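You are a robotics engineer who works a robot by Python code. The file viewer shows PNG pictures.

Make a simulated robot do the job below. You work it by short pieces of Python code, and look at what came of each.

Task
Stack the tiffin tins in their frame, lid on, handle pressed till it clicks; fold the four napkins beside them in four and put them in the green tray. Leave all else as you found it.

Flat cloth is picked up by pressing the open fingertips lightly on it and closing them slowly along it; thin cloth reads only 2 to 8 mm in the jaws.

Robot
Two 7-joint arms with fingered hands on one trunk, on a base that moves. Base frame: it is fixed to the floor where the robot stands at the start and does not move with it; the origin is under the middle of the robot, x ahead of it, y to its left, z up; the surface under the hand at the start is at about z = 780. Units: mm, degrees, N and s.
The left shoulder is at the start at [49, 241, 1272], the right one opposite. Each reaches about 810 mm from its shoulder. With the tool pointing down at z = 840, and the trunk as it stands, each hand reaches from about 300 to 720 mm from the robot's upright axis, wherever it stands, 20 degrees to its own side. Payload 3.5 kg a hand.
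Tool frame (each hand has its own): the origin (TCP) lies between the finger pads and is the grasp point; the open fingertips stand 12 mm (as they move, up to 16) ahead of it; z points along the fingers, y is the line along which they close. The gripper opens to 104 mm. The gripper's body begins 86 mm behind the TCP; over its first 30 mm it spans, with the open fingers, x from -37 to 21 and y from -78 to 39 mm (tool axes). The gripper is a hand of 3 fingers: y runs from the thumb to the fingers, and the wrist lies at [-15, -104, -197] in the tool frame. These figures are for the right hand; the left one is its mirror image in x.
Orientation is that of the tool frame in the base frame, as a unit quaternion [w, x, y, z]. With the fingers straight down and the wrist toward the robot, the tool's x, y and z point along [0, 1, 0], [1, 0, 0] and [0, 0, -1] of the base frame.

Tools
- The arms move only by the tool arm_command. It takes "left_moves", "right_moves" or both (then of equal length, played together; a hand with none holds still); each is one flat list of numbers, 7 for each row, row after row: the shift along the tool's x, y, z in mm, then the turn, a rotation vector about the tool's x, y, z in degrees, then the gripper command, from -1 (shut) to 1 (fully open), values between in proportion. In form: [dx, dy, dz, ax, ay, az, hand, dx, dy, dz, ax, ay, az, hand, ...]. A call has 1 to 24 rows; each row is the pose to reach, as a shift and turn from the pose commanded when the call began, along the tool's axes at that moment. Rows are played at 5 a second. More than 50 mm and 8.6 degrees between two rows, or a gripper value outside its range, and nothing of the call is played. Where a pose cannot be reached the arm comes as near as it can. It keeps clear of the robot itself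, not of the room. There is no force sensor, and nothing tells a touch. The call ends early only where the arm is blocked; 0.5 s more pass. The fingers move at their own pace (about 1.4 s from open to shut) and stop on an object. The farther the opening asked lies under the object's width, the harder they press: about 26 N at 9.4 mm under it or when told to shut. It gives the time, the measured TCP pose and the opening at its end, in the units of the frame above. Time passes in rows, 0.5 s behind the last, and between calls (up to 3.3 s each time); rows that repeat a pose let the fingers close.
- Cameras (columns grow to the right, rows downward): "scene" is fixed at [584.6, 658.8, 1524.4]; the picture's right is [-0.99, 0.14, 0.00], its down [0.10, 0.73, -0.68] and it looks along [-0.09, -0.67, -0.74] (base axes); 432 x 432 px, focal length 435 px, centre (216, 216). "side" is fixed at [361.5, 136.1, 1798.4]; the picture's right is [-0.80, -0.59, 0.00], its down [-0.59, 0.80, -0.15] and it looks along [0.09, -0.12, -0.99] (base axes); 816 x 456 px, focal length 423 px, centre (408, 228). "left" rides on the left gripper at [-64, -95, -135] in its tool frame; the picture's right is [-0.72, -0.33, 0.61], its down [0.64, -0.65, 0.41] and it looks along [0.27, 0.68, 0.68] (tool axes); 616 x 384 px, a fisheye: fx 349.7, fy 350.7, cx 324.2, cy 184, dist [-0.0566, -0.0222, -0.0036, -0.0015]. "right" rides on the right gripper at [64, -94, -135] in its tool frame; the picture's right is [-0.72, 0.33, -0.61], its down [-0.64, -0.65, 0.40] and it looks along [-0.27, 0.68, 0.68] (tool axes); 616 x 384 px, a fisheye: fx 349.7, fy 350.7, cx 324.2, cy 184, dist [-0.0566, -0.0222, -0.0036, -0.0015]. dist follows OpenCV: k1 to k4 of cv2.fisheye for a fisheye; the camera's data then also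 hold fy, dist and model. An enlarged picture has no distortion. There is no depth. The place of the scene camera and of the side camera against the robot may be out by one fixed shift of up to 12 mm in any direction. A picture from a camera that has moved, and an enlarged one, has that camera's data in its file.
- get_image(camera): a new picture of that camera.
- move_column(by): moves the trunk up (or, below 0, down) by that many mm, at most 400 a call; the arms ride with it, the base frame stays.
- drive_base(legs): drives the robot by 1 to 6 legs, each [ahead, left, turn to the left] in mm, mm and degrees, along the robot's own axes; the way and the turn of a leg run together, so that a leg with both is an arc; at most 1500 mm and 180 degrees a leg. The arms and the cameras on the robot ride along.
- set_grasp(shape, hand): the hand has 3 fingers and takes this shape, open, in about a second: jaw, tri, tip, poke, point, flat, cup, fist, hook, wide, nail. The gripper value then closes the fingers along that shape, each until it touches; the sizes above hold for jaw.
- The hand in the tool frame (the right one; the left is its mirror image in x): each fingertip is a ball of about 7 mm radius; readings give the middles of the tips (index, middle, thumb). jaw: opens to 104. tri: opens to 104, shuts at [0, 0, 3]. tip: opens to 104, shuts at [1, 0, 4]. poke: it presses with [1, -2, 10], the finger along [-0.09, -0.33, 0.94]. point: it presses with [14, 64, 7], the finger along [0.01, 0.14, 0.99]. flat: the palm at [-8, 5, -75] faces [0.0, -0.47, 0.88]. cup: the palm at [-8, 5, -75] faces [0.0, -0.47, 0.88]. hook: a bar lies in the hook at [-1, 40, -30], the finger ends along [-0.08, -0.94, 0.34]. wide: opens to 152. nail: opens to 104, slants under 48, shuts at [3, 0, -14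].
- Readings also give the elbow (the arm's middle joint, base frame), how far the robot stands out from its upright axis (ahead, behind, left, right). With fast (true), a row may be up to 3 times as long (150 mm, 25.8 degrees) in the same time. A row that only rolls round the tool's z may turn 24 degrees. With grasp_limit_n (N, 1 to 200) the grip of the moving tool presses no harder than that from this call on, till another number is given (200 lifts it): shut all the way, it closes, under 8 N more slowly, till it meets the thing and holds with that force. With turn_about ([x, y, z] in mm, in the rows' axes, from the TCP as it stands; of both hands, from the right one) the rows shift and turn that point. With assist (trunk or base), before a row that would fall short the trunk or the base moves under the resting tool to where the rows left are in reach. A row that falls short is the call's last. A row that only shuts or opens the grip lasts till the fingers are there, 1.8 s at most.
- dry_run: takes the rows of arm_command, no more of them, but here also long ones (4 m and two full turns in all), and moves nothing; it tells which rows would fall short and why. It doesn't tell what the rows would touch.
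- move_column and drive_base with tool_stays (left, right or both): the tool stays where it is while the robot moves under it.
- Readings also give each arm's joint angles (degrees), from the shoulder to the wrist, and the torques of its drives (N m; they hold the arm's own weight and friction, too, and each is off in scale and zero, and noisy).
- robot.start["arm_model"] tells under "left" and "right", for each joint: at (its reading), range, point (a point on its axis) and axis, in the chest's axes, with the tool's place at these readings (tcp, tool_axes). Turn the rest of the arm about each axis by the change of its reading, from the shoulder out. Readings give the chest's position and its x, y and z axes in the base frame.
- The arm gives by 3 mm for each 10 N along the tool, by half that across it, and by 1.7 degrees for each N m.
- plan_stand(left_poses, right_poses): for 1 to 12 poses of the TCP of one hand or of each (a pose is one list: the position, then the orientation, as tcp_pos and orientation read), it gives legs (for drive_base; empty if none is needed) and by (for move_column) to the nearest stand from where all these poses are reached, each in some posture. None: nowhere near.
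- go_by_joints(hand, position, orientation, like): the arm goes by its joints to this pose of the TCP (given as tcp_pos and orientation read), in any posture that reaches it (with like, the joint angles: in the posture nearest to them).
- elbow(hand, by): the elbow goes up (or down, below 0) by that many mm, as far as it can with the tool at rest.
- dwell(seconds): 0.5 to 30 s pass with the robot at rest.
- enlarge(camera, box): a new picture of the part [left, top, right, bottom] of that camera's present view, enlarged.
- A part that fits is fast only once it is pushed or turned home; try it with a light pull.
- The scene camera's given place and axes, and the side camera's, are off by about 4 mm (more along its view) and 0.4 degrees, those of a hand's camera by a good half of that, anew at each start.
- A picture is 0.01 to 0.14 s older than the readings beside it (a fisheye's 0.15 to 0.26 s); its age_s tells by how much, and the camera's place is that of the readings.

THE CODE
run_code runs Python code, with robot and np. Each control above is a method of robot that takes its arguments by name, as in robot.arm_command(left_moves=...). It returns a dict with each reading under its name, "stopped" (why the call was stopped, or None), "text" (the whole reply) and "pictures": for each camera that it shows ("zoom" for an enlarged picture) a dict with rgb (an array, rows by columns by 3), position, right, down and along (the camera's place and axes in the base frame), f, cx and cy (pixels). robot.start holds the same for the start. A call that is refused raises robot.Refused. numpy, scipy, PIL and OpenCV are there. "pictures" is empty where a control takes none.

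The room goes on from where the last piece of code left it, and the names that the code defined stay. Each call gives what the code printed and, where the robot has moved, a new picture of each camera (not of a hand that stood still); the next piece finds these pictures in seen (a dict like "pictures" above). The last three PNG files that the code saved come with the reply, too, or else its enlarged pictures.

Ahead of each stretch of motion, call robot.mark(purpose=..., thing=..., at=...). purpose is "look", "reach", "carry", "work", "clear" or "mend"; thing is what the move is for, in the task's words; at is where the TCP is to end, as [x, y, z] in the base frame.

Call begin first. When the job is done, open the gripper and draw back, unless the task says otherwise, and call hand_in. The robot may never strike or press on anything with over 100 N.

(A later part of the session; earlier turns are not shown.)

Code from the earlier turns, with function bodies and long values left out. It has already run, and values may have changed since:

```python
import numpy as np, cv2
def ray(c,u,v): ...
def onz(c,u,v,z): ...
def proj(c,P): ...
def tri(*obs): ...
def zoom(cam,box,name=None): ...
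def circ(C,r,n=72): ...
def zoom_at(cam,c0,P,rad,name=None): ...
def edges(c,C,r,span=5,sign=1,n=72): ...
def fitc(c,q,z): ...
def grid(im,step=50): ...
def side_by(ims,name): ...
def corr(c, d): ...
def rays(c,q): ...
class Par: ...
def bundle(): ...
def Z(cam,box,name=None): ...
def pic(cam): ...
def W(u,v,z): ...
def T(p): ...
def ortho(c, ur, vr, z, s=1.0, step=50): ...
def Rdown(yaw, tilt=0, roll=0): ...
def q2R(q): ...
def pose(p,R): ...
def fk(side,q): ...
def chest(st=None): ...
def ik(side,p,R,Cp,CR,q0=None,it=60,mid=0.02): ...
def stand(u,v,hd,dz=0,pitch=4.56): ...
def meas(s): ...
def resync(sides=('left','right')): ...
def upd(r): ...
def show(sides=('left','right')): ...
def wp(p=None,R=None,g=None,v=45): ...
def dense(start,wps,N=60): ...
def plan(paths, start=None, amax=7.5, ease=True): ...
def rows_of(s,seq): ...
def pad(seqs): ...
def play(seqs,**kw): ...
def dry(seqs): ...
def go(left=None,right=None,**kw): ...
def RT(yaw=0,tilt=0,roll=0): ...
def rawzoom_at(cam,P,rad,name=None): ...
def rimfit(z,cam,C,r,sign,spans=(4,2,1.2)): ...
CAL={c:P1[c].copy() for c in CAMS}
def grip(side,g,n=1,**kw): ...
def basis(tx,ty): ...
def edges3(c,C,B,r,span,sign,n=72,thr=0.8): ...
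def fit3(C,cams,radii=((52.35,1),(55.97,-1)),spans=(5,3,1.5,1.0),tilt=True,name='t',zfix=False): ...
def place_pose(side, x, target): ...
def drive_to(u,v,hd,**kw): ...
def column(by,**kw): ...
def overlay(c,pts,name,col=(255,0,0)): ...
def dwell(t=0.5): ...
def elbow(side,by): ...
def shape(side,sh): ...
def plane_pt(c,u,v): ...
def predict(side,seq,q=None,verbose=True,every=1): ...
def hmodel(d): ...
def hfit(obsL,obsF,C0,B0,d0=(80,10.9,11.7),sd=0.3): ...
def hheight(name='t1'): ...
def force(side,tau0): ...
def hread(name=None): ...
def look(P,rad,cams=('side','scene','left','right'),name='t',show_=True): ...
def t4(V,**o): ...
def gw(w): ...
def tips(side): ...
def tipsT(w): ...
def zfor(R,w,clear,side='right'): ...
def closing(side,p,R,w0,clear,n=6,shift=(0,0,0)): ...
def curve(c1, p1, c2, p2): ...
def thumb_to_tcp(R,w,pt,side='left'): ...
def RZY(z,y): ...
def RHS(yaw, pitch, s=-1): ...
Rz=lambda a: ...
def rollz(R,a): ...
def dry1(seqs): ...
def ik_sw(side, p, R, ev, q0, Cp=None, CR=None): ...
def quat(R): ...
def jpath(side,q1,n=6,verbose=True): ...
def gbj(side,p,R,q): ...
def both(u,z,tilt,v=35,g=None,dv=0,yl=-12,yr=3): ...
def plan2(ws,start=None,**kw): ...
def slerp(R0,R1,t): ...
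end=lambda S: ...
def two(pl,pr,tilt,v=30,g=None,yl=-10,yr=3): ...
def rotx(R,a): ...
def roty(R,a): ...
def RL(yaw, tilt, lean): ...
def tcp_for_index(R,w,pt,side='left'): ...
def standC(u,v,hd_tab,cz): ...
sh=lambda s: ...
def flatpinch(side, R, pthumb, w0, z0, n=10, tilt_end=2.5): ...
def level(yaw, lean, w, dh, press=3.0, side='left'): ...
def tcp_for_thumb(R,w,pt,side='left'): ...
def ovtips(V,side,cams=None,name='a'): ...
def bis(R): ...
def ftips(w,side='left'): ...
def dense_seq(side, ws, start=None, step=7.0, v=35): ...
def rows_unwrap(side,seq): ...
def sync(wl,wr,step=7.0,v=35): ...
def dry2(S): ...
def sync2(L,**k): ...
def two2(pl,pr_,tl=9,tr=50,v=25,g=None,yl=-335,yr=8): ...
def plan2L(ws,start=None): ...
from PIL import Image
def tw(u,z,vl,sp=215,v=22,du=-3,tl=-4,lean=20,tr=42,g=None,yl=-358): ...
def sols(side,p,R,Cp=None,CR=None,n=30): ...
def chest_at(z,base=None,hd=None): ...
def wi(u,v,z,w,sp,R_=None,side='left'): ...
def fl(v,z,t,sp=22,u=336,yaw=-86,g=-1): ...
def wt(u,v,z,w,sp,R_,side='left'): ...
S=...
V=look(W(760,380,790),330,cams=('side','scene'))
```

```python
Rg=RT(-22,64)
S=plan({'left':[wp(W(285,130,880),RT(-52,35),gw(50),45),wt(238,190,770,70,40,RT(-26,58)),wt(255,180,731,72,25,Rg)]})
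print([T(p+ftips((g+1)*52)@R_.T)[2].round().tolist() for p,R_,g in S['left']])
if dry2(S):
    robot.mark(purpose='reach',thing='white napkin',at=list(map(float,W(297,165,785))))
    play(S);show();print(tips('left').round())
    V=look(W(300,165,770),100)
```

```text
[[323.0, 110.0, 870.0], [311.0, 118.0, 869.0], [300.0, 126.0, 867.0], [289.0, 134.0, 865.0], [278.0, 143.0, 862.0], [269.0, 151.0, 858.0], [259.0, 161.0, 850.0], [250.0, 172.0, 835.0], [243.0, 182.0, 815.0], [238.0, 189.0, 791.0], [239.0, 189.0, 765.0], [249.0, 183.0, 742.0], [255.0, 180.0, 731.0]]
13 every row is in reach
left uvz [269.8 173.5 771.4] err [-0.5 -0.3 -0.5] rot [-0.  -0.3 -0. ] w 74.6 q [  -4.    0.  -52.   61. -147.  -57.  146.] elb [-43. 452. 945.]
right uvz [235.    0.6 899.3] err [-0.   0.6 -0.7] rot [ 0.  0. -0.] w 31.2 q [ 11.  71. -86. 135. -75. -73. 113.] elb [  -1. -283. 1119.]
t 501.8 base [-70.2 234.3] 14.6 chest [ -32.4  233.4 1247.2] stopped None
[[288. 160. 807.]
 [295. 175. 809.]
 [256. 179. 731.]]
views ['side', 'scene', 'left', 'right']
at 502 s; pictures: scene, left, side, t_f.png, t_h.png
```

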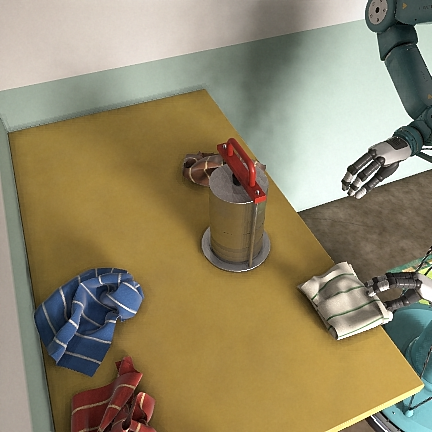

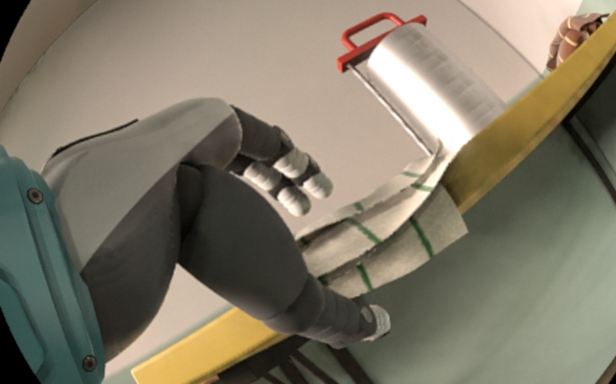

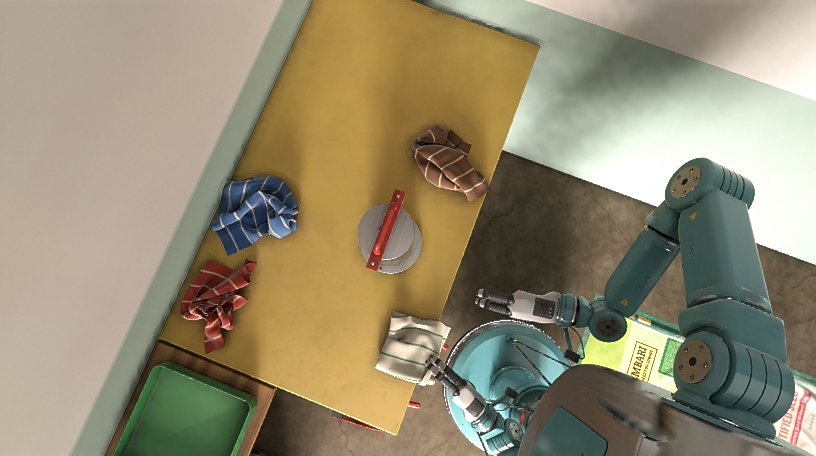

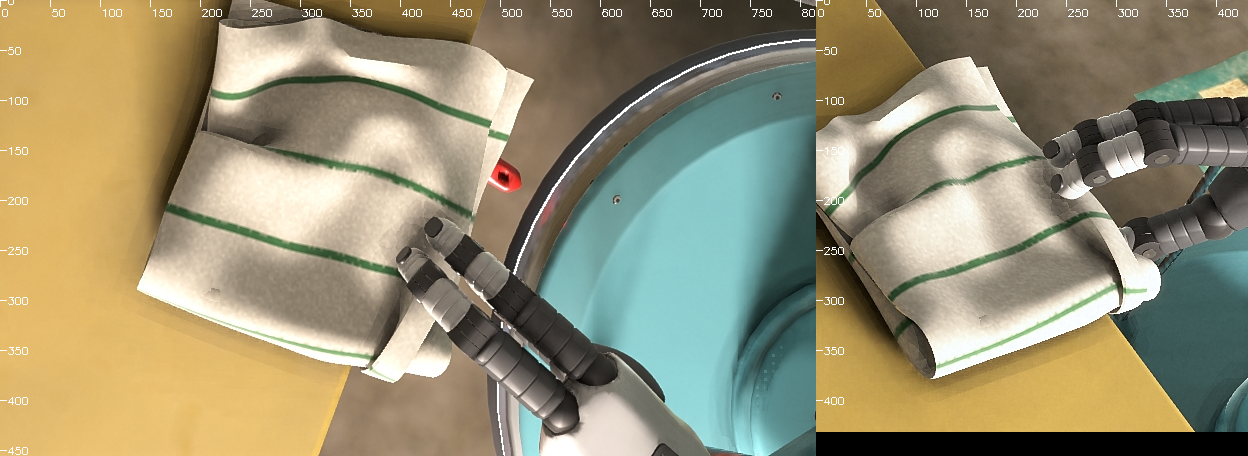

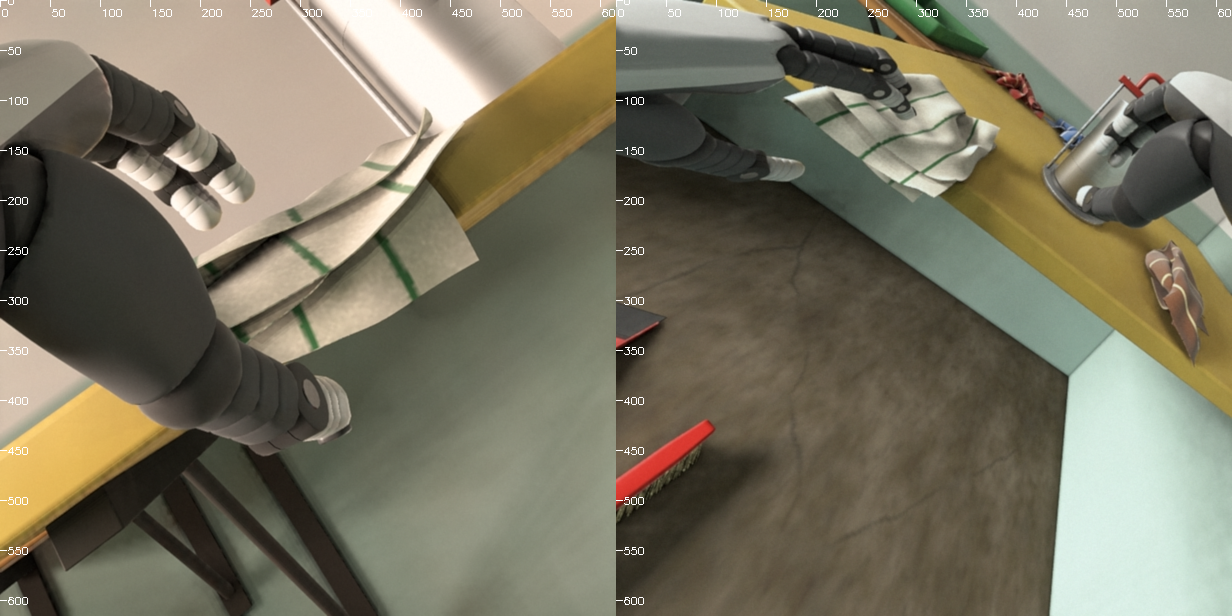

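```python
print('corner',t4(V,left=(478,261),right=(914-616,202)))
for uv in[(415,301),(316,350)]:
    print([T(onz(V['left'],*uv,z)).round() for z in(750,745,740,735)])
```

```text
corner (array([296.6, 103.4, 735.9]), array([0.2, 0.2]))
[array([-56., 210., 750.]), array([ 87., 178., 745.]), array([230., 146., 740.]), array([373., 113., 735.])]
[array([-2136.,   241.,   750.]), array([-35., 179., 745.]), array([2066.,  118.,  740.]), array([4168.,   57.,  735.])]
at 502 s; pictures: none, as the robot has not moved
```

```python
Rg=RT(-22,66)
S=plan({'left':[wt(285,168,728,82,20,Rg),wt(306,163,731,80,12,Rg),wt(303,163,744,66,8,Rg),wt(279,163,762,46,11,Rg),wt(288,163,774,32,8,Rg),wt(294.5,163,777,22,6,Rg)]})
rows=[(tcp_for_thumb(Rg,w,W(294.5,163,777)),Rg,gw(w)) for w in(15,8,0,0)]
S['left']+=rows
print([T(p+ftips((g+1)*52)@R_.T)[[2,0]].round().tolist() for p,R_,g in S['left']])
if dry2(S):
    play(S,grasp_limit_n=12);show();print(tips('left').round())
    V=look(W(300,165,780),100)
```

```text
[[[265.0, 175.0, 729.0], [299.0, 155.0, 812.0]], [[281.0, 169.0, 728.0], [317.0, 148.0, 816.0]], [[293.0, 166.0, 729.0], [329.0, 145.0, 817.0]], [[304.0, 163.0, 730.0], [339.0, 143.0, 817.0]], [[304.0, 163.0, 740.0], [335.0, 144.0, 818.0]], [[298.0, 163.0, 749.0], [326.0, 145.0, 817.0]], [[289.0, 163.0, 753.0], [315.0, 146.0, 817.0]], [[280.0, 163.0, 757.0], [304.0, 147.0, 817.0]], [[283.0, 163.0, 769.0], [302.0, 149.0, 818.0]], [[291.0, 163.0, 776.0], [306.0, 151.0, 814.0]], [[294.0, 163.0, 777.0], [307.0, 151.0, 810.0]], [[294.0, 163.0, 777.0], [305.0, 152.0, 804.0]], [[294.0, 163.0, 777.0], [302.0, 154.0, 798.0]], [[294.0, 163.0, 777.0], [299.0, 155.0, 790.0]], [[294.0, 163.0, 777.0], [299.0, 155.0, 790.0]]]
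15 every row is in reach
left uvz [294.8 162.4 786.3] err [-0.2 -0.4  0.8] rot [-0.2 -0.4 -0.1] w 0.0 q [   4.    2.  -63.   60. -133.  -60.  140.] elb [ -4. 457. 943.]
right uvz [235.    0.5 899.3] err [-0.   0.5 -0.7] rot [ 0.  0. -0.] w 31.2 q [ 11.  71. -86. 135. -75. -73. 113.] elb [  -1. -283. 1119.]
t 505.3 base [-70.2 234.2] 14.6 chest [ -32.5  233.3 1247.2] stopped None
[[298. 153. 789.]
 [306. 171. 790.]
 [294. 162. 773.]]
views ['side', 'scene', 'left', 'right']
at 506 s; pictures: scene, left, side, t_f.png, t_h.png
```

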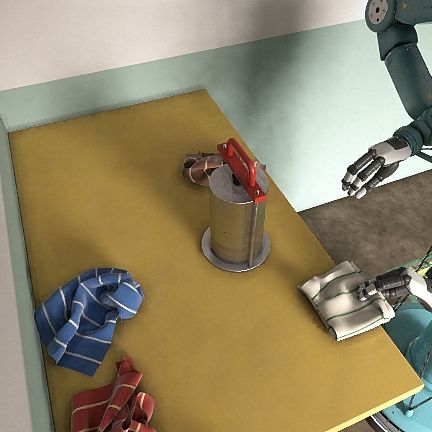

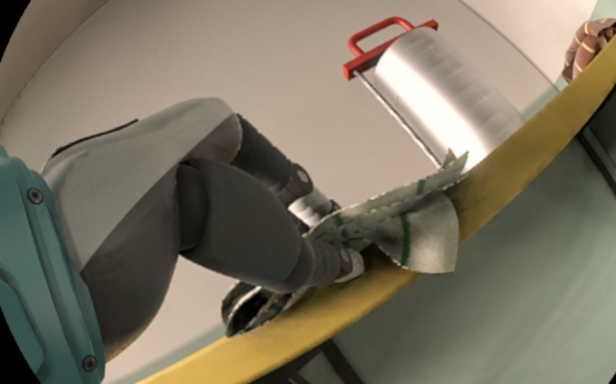

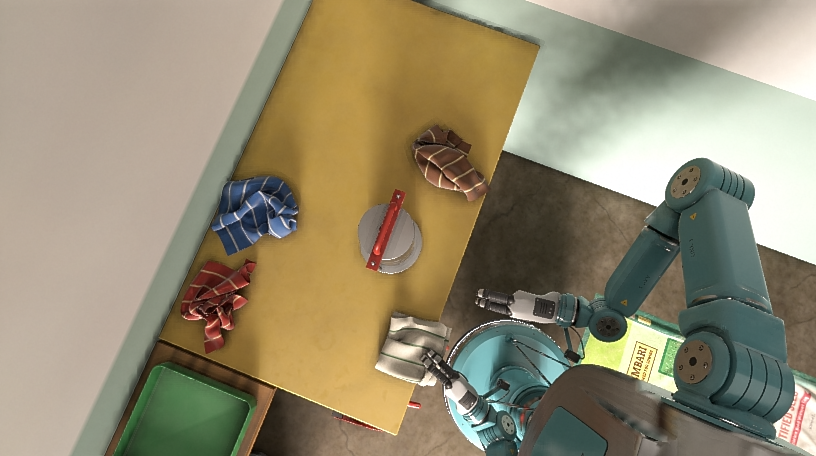

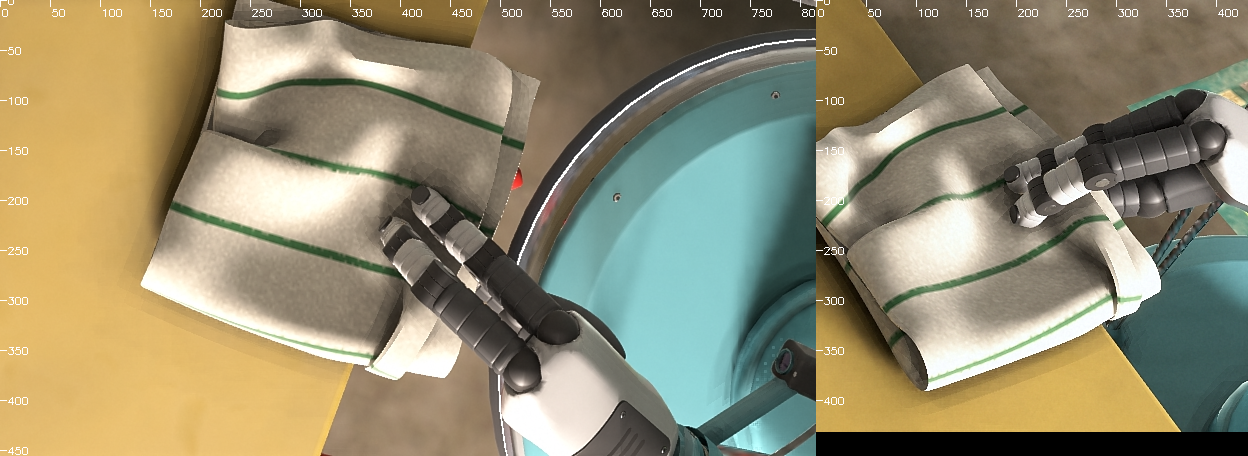

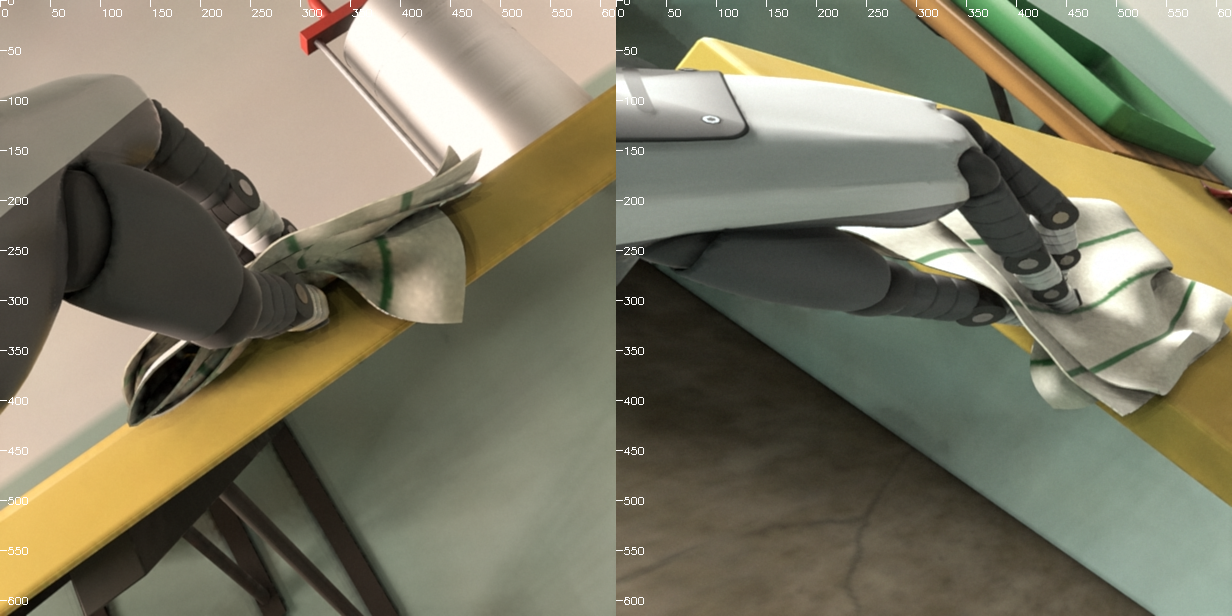

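```python
S=plan({'left':[wp(W(298,164,812),RT(-22,62),-1,10),wp(W(335,170,868),RT(-22,50),-1,22),wp(W(385,195,930),RT(-20,40),-1,28),wp(W(440,320,990),RT(-12,34),-1,36),wp(W(470,420,1030),RT(-2,32),-1,36)]})
if dry2(S):
    robot.mark(purpose='carry',thing='white napkin',at=list(map(float,W(715,480,810))))
    play(S);show()
    V=look(W(480,420,970),130)
```

```text
17 every row is in reach
left uvz [ 468.4  419.7 1030.6] err [-1.6 -0.3  0.6] rot [-0.  -0.2 -0.2] w 0.0 q [ 30.  37. -35. 128.  -2. -72.  49.] elb [ 116.  642. 1027.]
right uvz [235.1   0.6 899.2] err [ 0.1  0.6 -0.8] rot [ 0.  0. -0.] w 31.2 q [ 11.  71. -86. 135. -75. -73. 113.] elb [  -1. -283. 1119.]
t 510.3 base [-70.2 234.2] 14.6 chest [ -32.3  233.3 1247. ] stopped None
views ['side', 'scene', 'left', 'right']
at 510 s; pictures: scene, left, side, t_f.png, t_h.png
```

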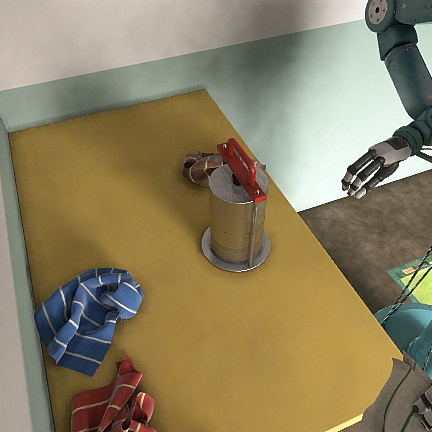

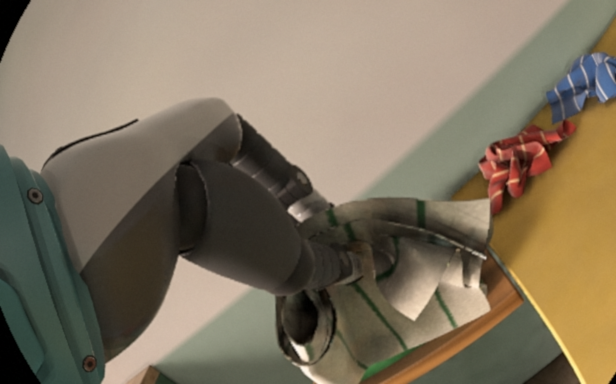

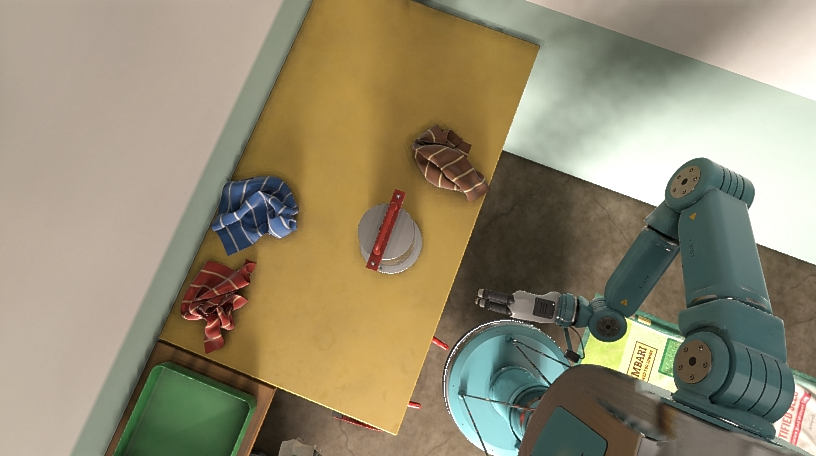

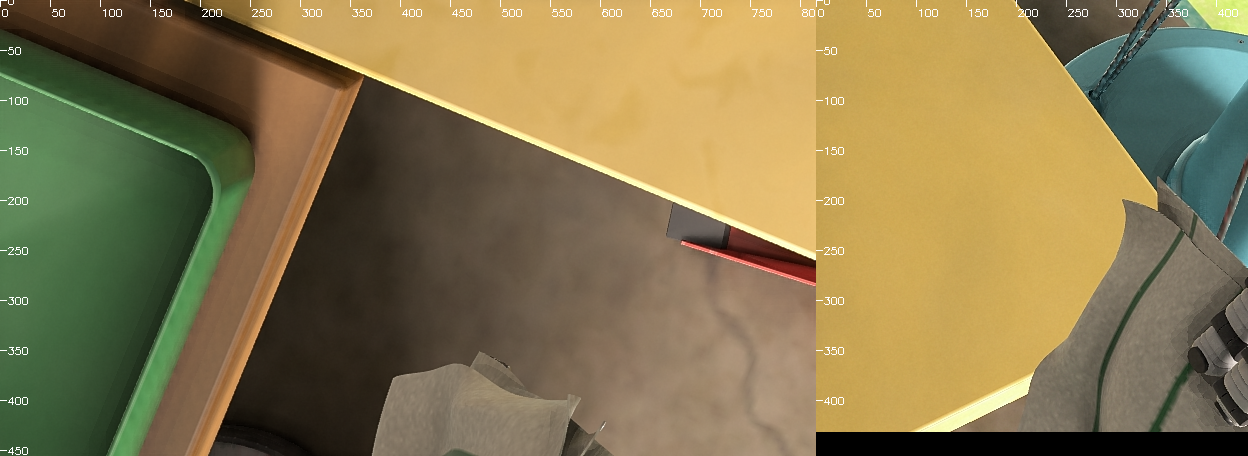

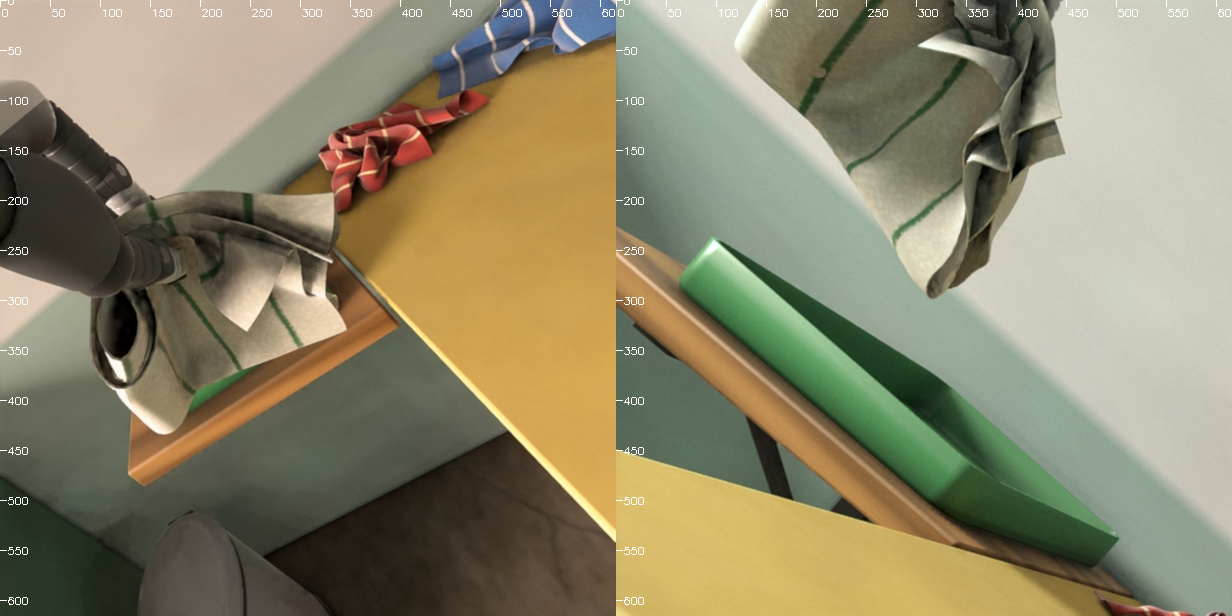

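```python
drive_to(-5,305,-5);column(-95);show()
V=look(W(720,500,830),220)
```

```text
left uvz [564.7 299.8 936.5] err [0. 0. 0.] rot [0. 0. 0.] w 0.0 q [ 21.  21. -19. 134.  -4. -73.  28.] elb [268. 569. 875.]
right uvz [205.1 -17.4 805.4] err [0. 0. 0.] rot [0. 0. 0.] w 31.2 q [-17.  68. -56. 136. -83. -65. 112.] elb [-142. -189. 1021.]
t 514.3 base [ -2.5 303.3] -4.9 chest [  57.1  282.3 1152.1] stopped None
views ['side', 'left', 'right']
at 515 s; pictures: scene, right, left, side, t_f.png, t_h.png
```

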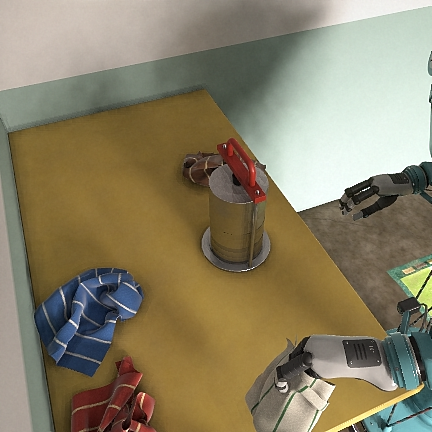

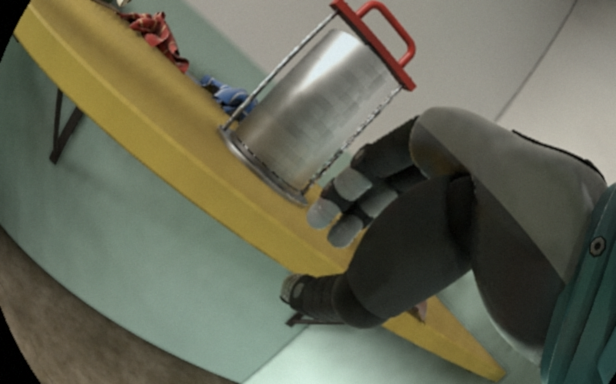

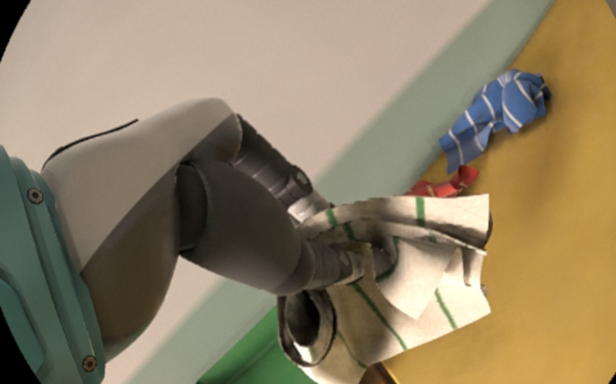

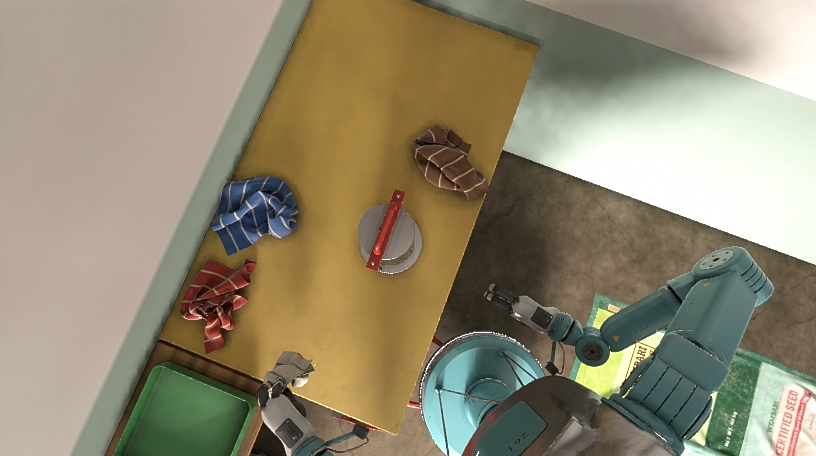

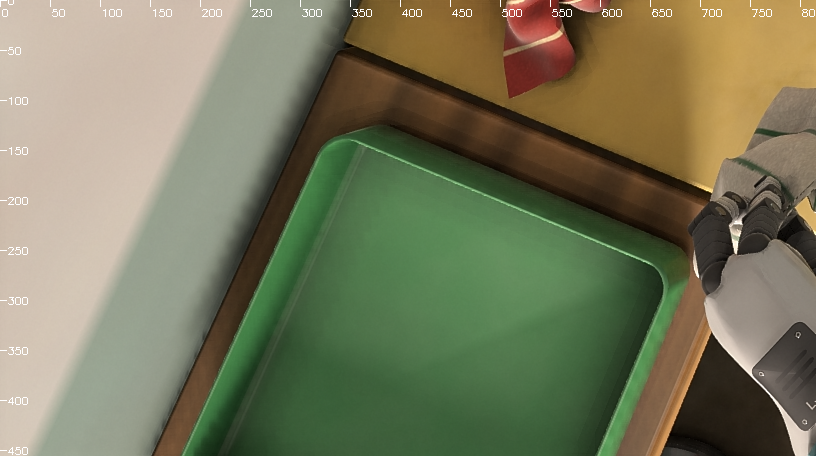

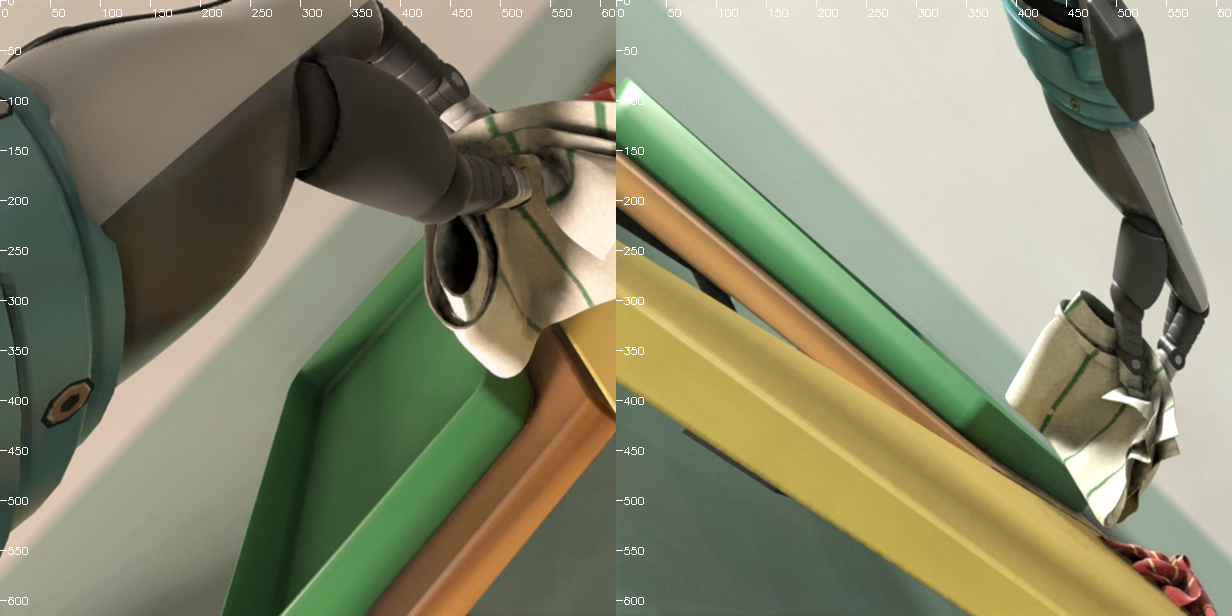

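```python
print('tray rim far-left',T(onz(V['left'],300,373,825)).round(),'floor',T(onz(V['left'],325,395,786)).round())
print('rim near',T(onz(V['left'],300,600,825)).round(),T(onz(V['left'],440,435,825)).round(),'left rim',T(onz(V['left'],225,610,825)).round())
print('side rim',[T(onz(V['side'],*uv,825)).round() for uv in[(320,150),(185,450),(650,262),(600,450)]],'floor',[T(onz(V['side'],*uv,786)).round() for uv in[(362,150),(228,450)]])
V=look(W(580,300,880),120)
```

```text
tray rim far-left [857. 615. 825.] floor [857. 619. 786.]
rim near [622. 548. 825.] [623. 437. 825.] left rim [669. 627. 825.]
side rim [array([863., 404., 825.]), array([862., 594., 825.]), array([641., 390., 825.]), array([625., 502., 825.])] floor [array([856., 409., 786.]), array([855., 606., 786.])]
views ['side', 'scene', 'left', 'right']
at 515 s; pictures: t_f.png, t_h.png
```

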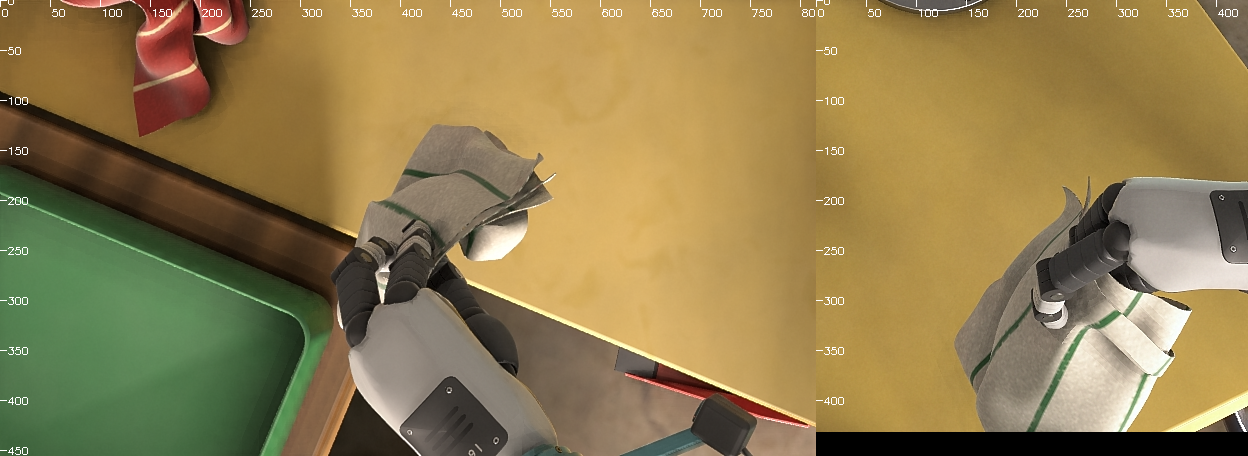

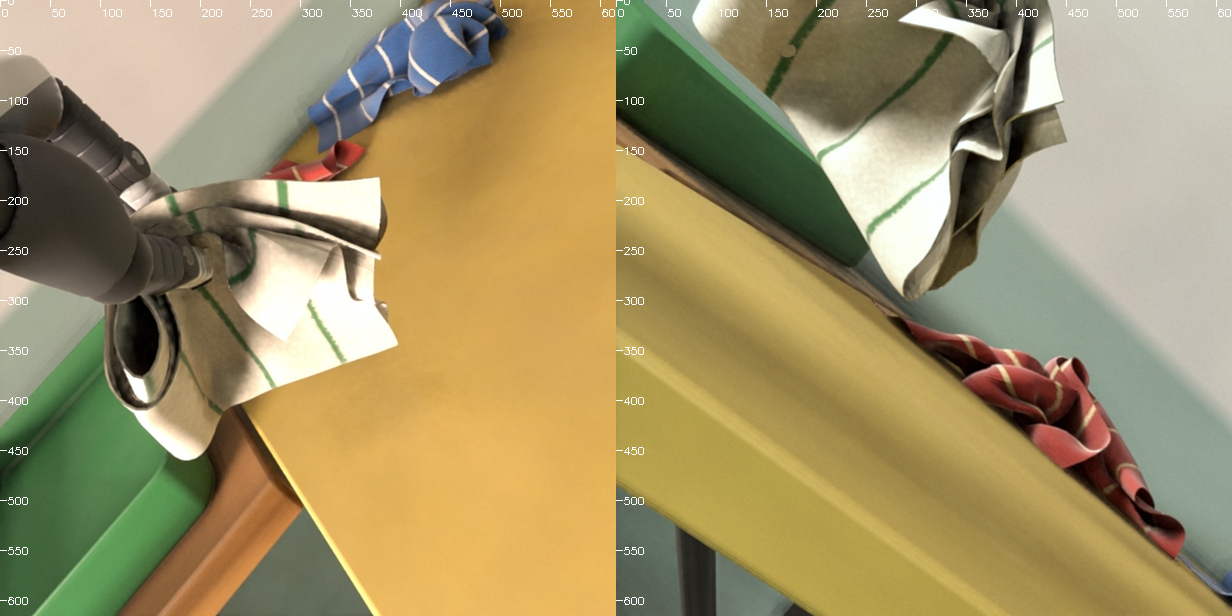

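```python
print('bottom L',t4(V,left=(188,460),right=(696-616,22)),'bottom R',t4(V,left=(397,344),right=(912-616,298)))
c=corr(robot.get_image(camera='left')['pictures']['left'],CAL['left']);print(T(c['position']))
Vt=look(W(740,600,800),200,cams=('left',))
Image.fromarray(np.concatenate([ortho(Vt['left'],(560,920),(380,800),825,1.4),ortho(Vt['left'],(560,920),(380,800),786,1.4)],1)).save('o.png')
```

```text
bottom L (array([593.4, 376.5, 840.6]), array([0.2, 0.2])) bottom R (array([571. , 259.7, 812.2]), array([1.4, 1.4]))
[400.7 297.1 999.5]
views ['left']
at 515 s; pictures: t_h.png, o.png
```

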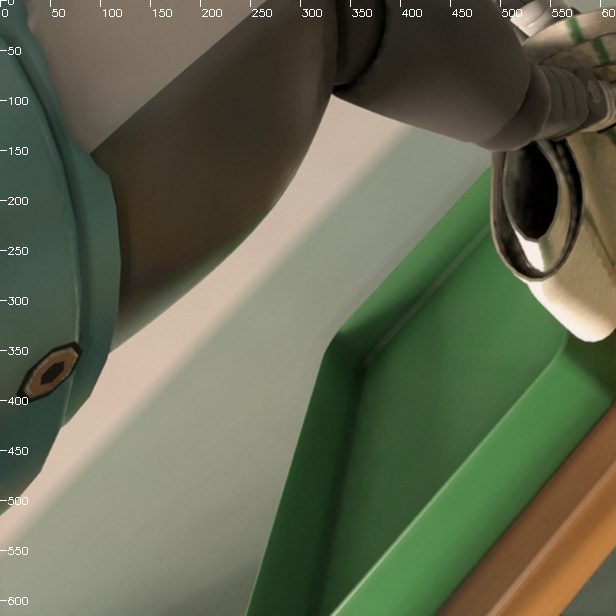

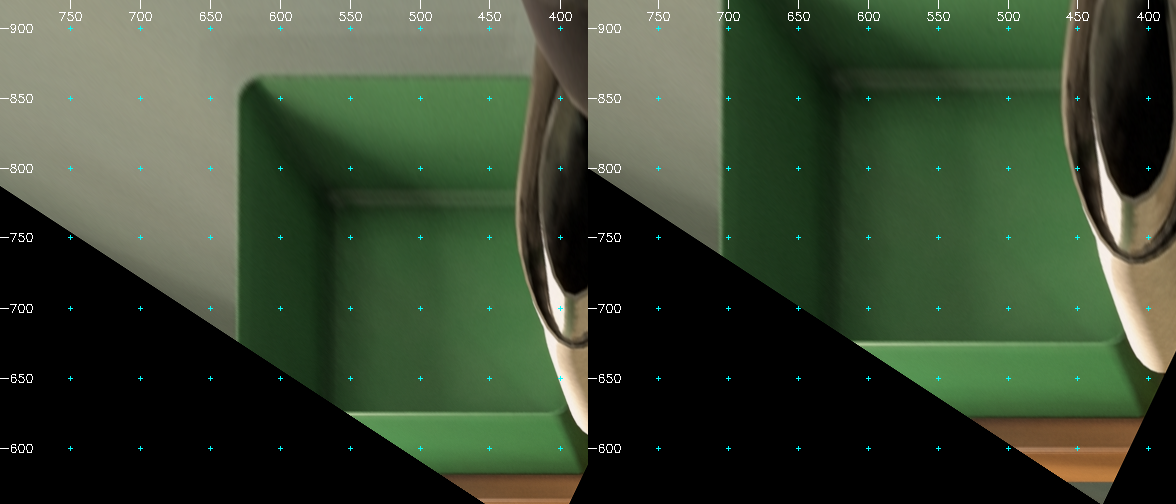

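```python
def ly(u,v,z,t,sp,yaw=-17,lean=-5,g=-1): return wp(W(u,v,z),RL(yaw,t,lean),g,sp)
A=[ly(630,380,975,34,35,lean=-2),ly(750,475,970,38,35),ly(812,503,930,40,22)]
B=[ly(806,505,897,40,14),ly(783,506,860,38,16),ly(754,507,830,33,14,lean=-2),ly(734,508,812,29,10,lean=0)]
S=plan({'left':A+B});pr=predict('left',S['left'],every=4)
if dry2(S):
    play(S);show()
    V=look(W(750,505,800),150)
```

```text
l 0 [575. 314. 946.] e 0.0 mg 10 elb [275. 575. 879.] wr [ 399.  398. 1057.] frame 316 [ 22.  23. -17. 134.  -2. -74.  28.]
l 4 [661. 409. 975.] e 0.0 mg 21 elb [299. 631. 914.] wr [ 479.  491. 1076.] frame 437 [ 24.  34.  -0. 123.  19. -62.  23.]
l 8 [763. 482. 967.] e 0.0 mg 50 elb [331. 656. 954.] wr [ 578.  572. 1055.] frame 546 [ 32.  43.  -0.  94.  41. -40.   7.]
l 12 [811. 504. 920.] e 0.0 mg 66 elb [351. 646. 966.] wr [ 624.  595. 1002.] frame 587 [ 39.  43.  -8.  74.  57. -26. -11.]
l 16 [789. 506. 867.] e 0.0 mg 65 elb [329. 651. 949.] wr [603. 596. 955.] frame 579 [ 32.  42.  -8.  75.  58. -21. -13.]
l 20 [752. 507. 828.] e 0.0 mg 60 elb [300. 644. 922.] wr [573. 584. 937.] frame 562 [ 24.  37.  -1.  83.  42. -28.  -4.]
l 23 [734. 508. 812.] e 0.0 mg 58 elb [288. 641. 913.] wr [560. 577. 934.] frame 554 [ 21.  35.   1.  86.  35. -33.  -1.]
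24 every row is in reach
left uvz [734.7 508.3 811.8] err [ 0.7  0.3 -0.2] rot [-0.1 -0.3 -0. ] w 0.0 q [ 21.  37.   0.  86.  35. -32.   1.] elb [288. 646. 917.]
right uvz [205.4 -17.5 804.4] err [ 0.3 -0.1 -1. ] rot [0.  0.1 0. ] w 31.2 q [-17.  68. -56. 136. -83. -65. 112.] elb [-142. -189. 1021.]
t 520.6 base [ -2.4 303.2] -4.9 chest [  57.6  282.1 1152. ] stopped None
views ['side', 'left', 'right']
at 521 s; pictures: scene, left, side, t_f.png, t_h.png
```

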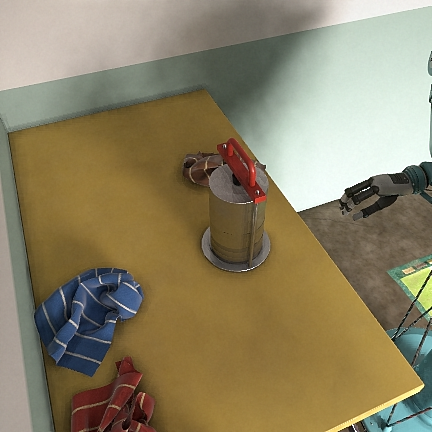

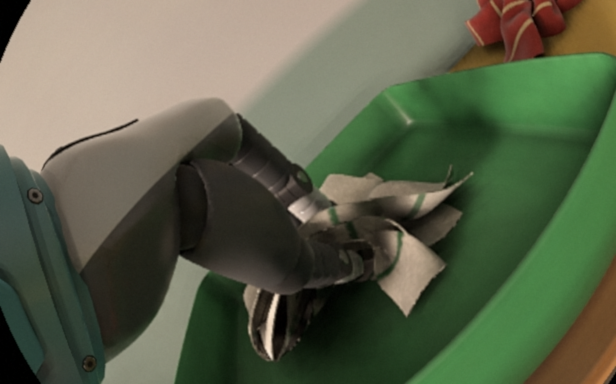

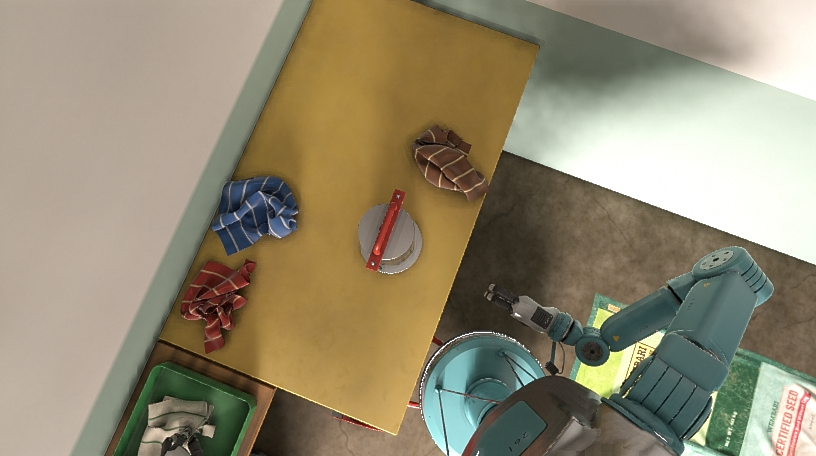

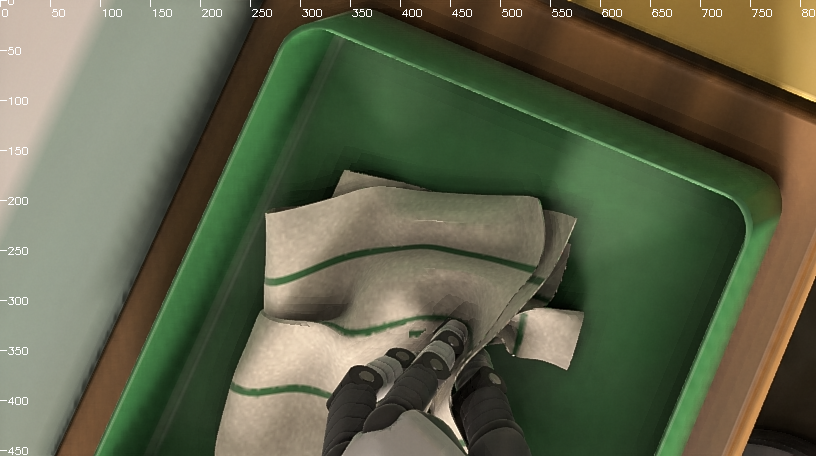

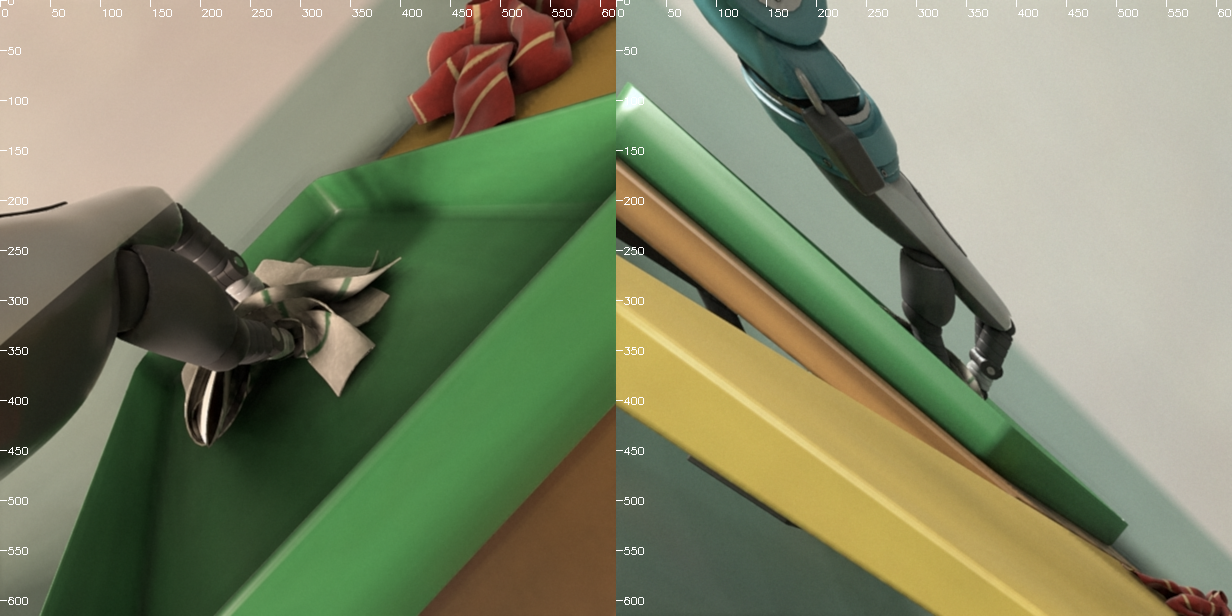

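```python
Rq=RL(-15,28,0)
th=T(W(720,506,807)+Rq@ftips(0)[2])
S=plan({'left':[wp(W(720,506,807),Rq,-1,9),wt(*th,34,7,RL(-15,32,0)),wt(th[0]-28,th[1]+6,th[2]+14,38,14,RL(-15,32,0)),wt(th[0]-45,th[1]-5,th[2]+90,44,35,RL(-17,28,0))]})
if dry2(S):
    robot.mark(purpose='clear',thing='white napkin',at=list(map(float,S['left'][-1][0])))
    play(S);show()
    V=look(W(760,510,800),130,cams=('side','left'))
    Vr=look(W(800,230,790),150,name='r',show_=False);side_by([Vr[k]['rgb'] for k in('side','left')],'r')
```

```text
10 every row is in reach
left uvz [693.8 495.7 907.1] err [ 0.3  0.6 -0.2] rot [ 0.3 -0.1 -0.1] w 43.2 q [ 19.  39.   7. 108.  32. -53.  11.] elb [283. 663. 925.]
right uvz [205.5 -17.5 804.3] err [ 0.4 -0.1 -1.1] rot [0.  0.1 0. ] w 31.2 q [-17.  68. -56. 136. -83. -65. 112.] elb [-142. -189. 1021.]
t 523.2 base [ -2.4 303.2] -4.9 chest [  57.6  282.1 1151.9] stopped None
views ['side', 'left']
at 523 s; pictures: scene, left, side, t_f.png, t_h.png, r.png
```

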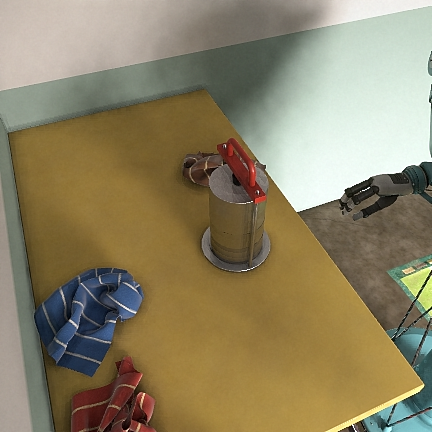

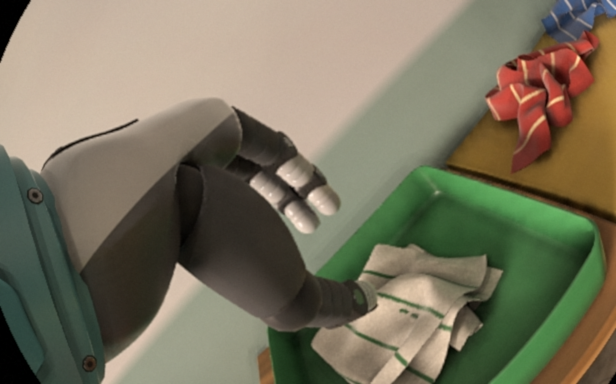

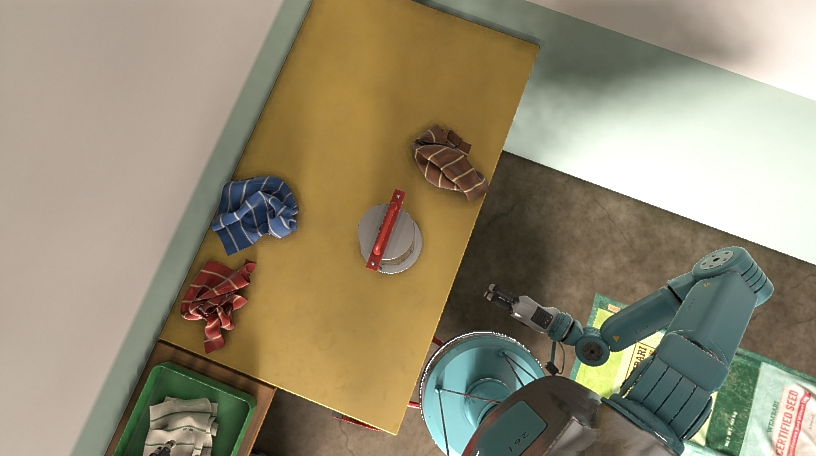

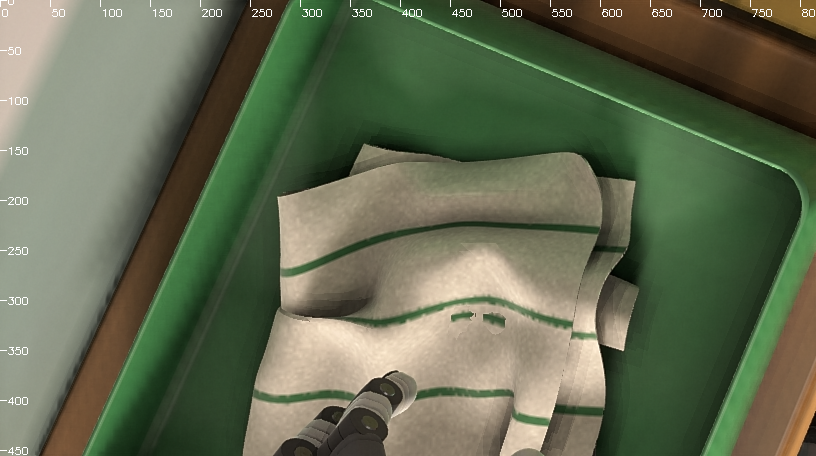

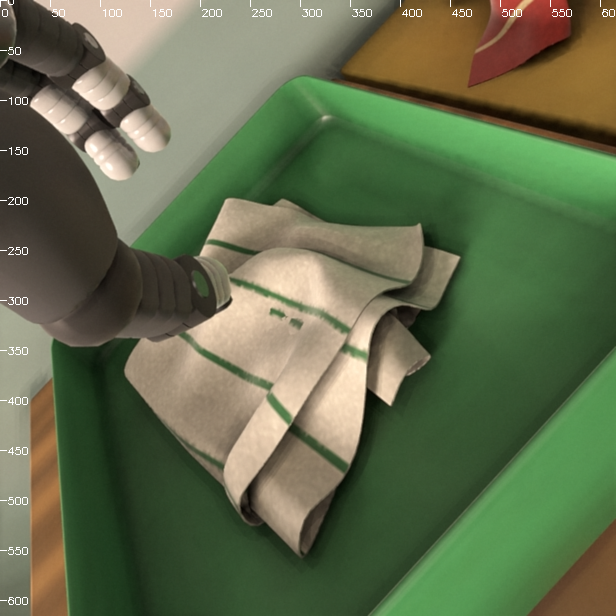

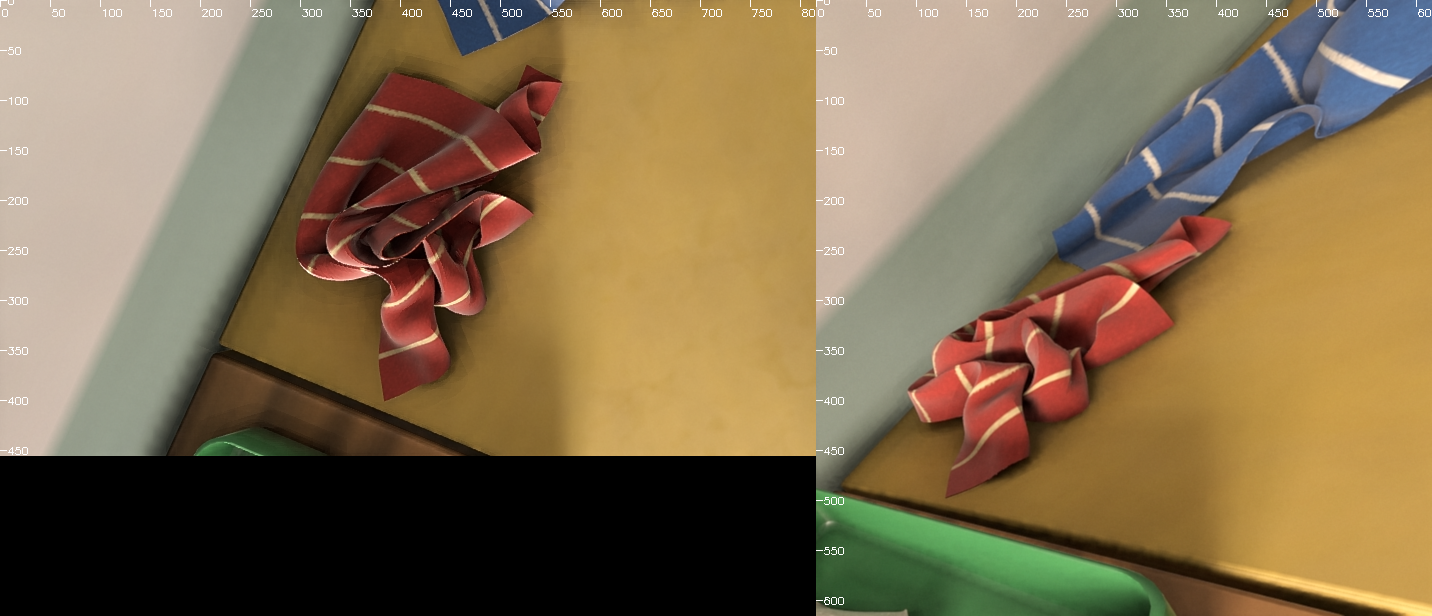

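```python
for nm,s_,l_ in[('C1',(623,350),(392,405)),('C2',(638,288),(430,357)),('inner',(635,182),(459,256)),('outer',(590,158),(421,223)),('farR top',(278,197),(228,199)),('farR bot',(364,143),(282,199)),('arch',(597,290),(385,310))]:
    print(nm,t4(V,side=s_,left=l_))
V2=look(W(715,490,795),55,cams=('side','left'))
Image.fromarray(np.concatenate([ortho(V['side'],(640,860),(400,620),790,2.5,25),ortho(V['left'],(640,860),(400,620),790,2.5,25)],1)).save('o.png')
```

```text
C1 (array([681.3, 493.9, 793.5]), array([0.7, 0.7]))
C2 (array([687.6, 471.5, 787.7]), array([0.6, 0.6]))
inner (array([706.9, 432.1, 788.5]), array([0.5, 0.5]))
outer (array([728.1, 428.7, 793. ]), array([0.1, 0.1]))
farR top (array([838.4, 482.2, 810.6]), array([1.5, 1.5]))
farR bot (array([822.4, 458.4, 791.7]), array([0.5, 0.5]))
arch (array([697.8, 469.9, 807.5]), array([0.5, 0.5]))
views ['side', 'left']
at 523 s; pictures: t_f.png, t_h.png, o.png
```

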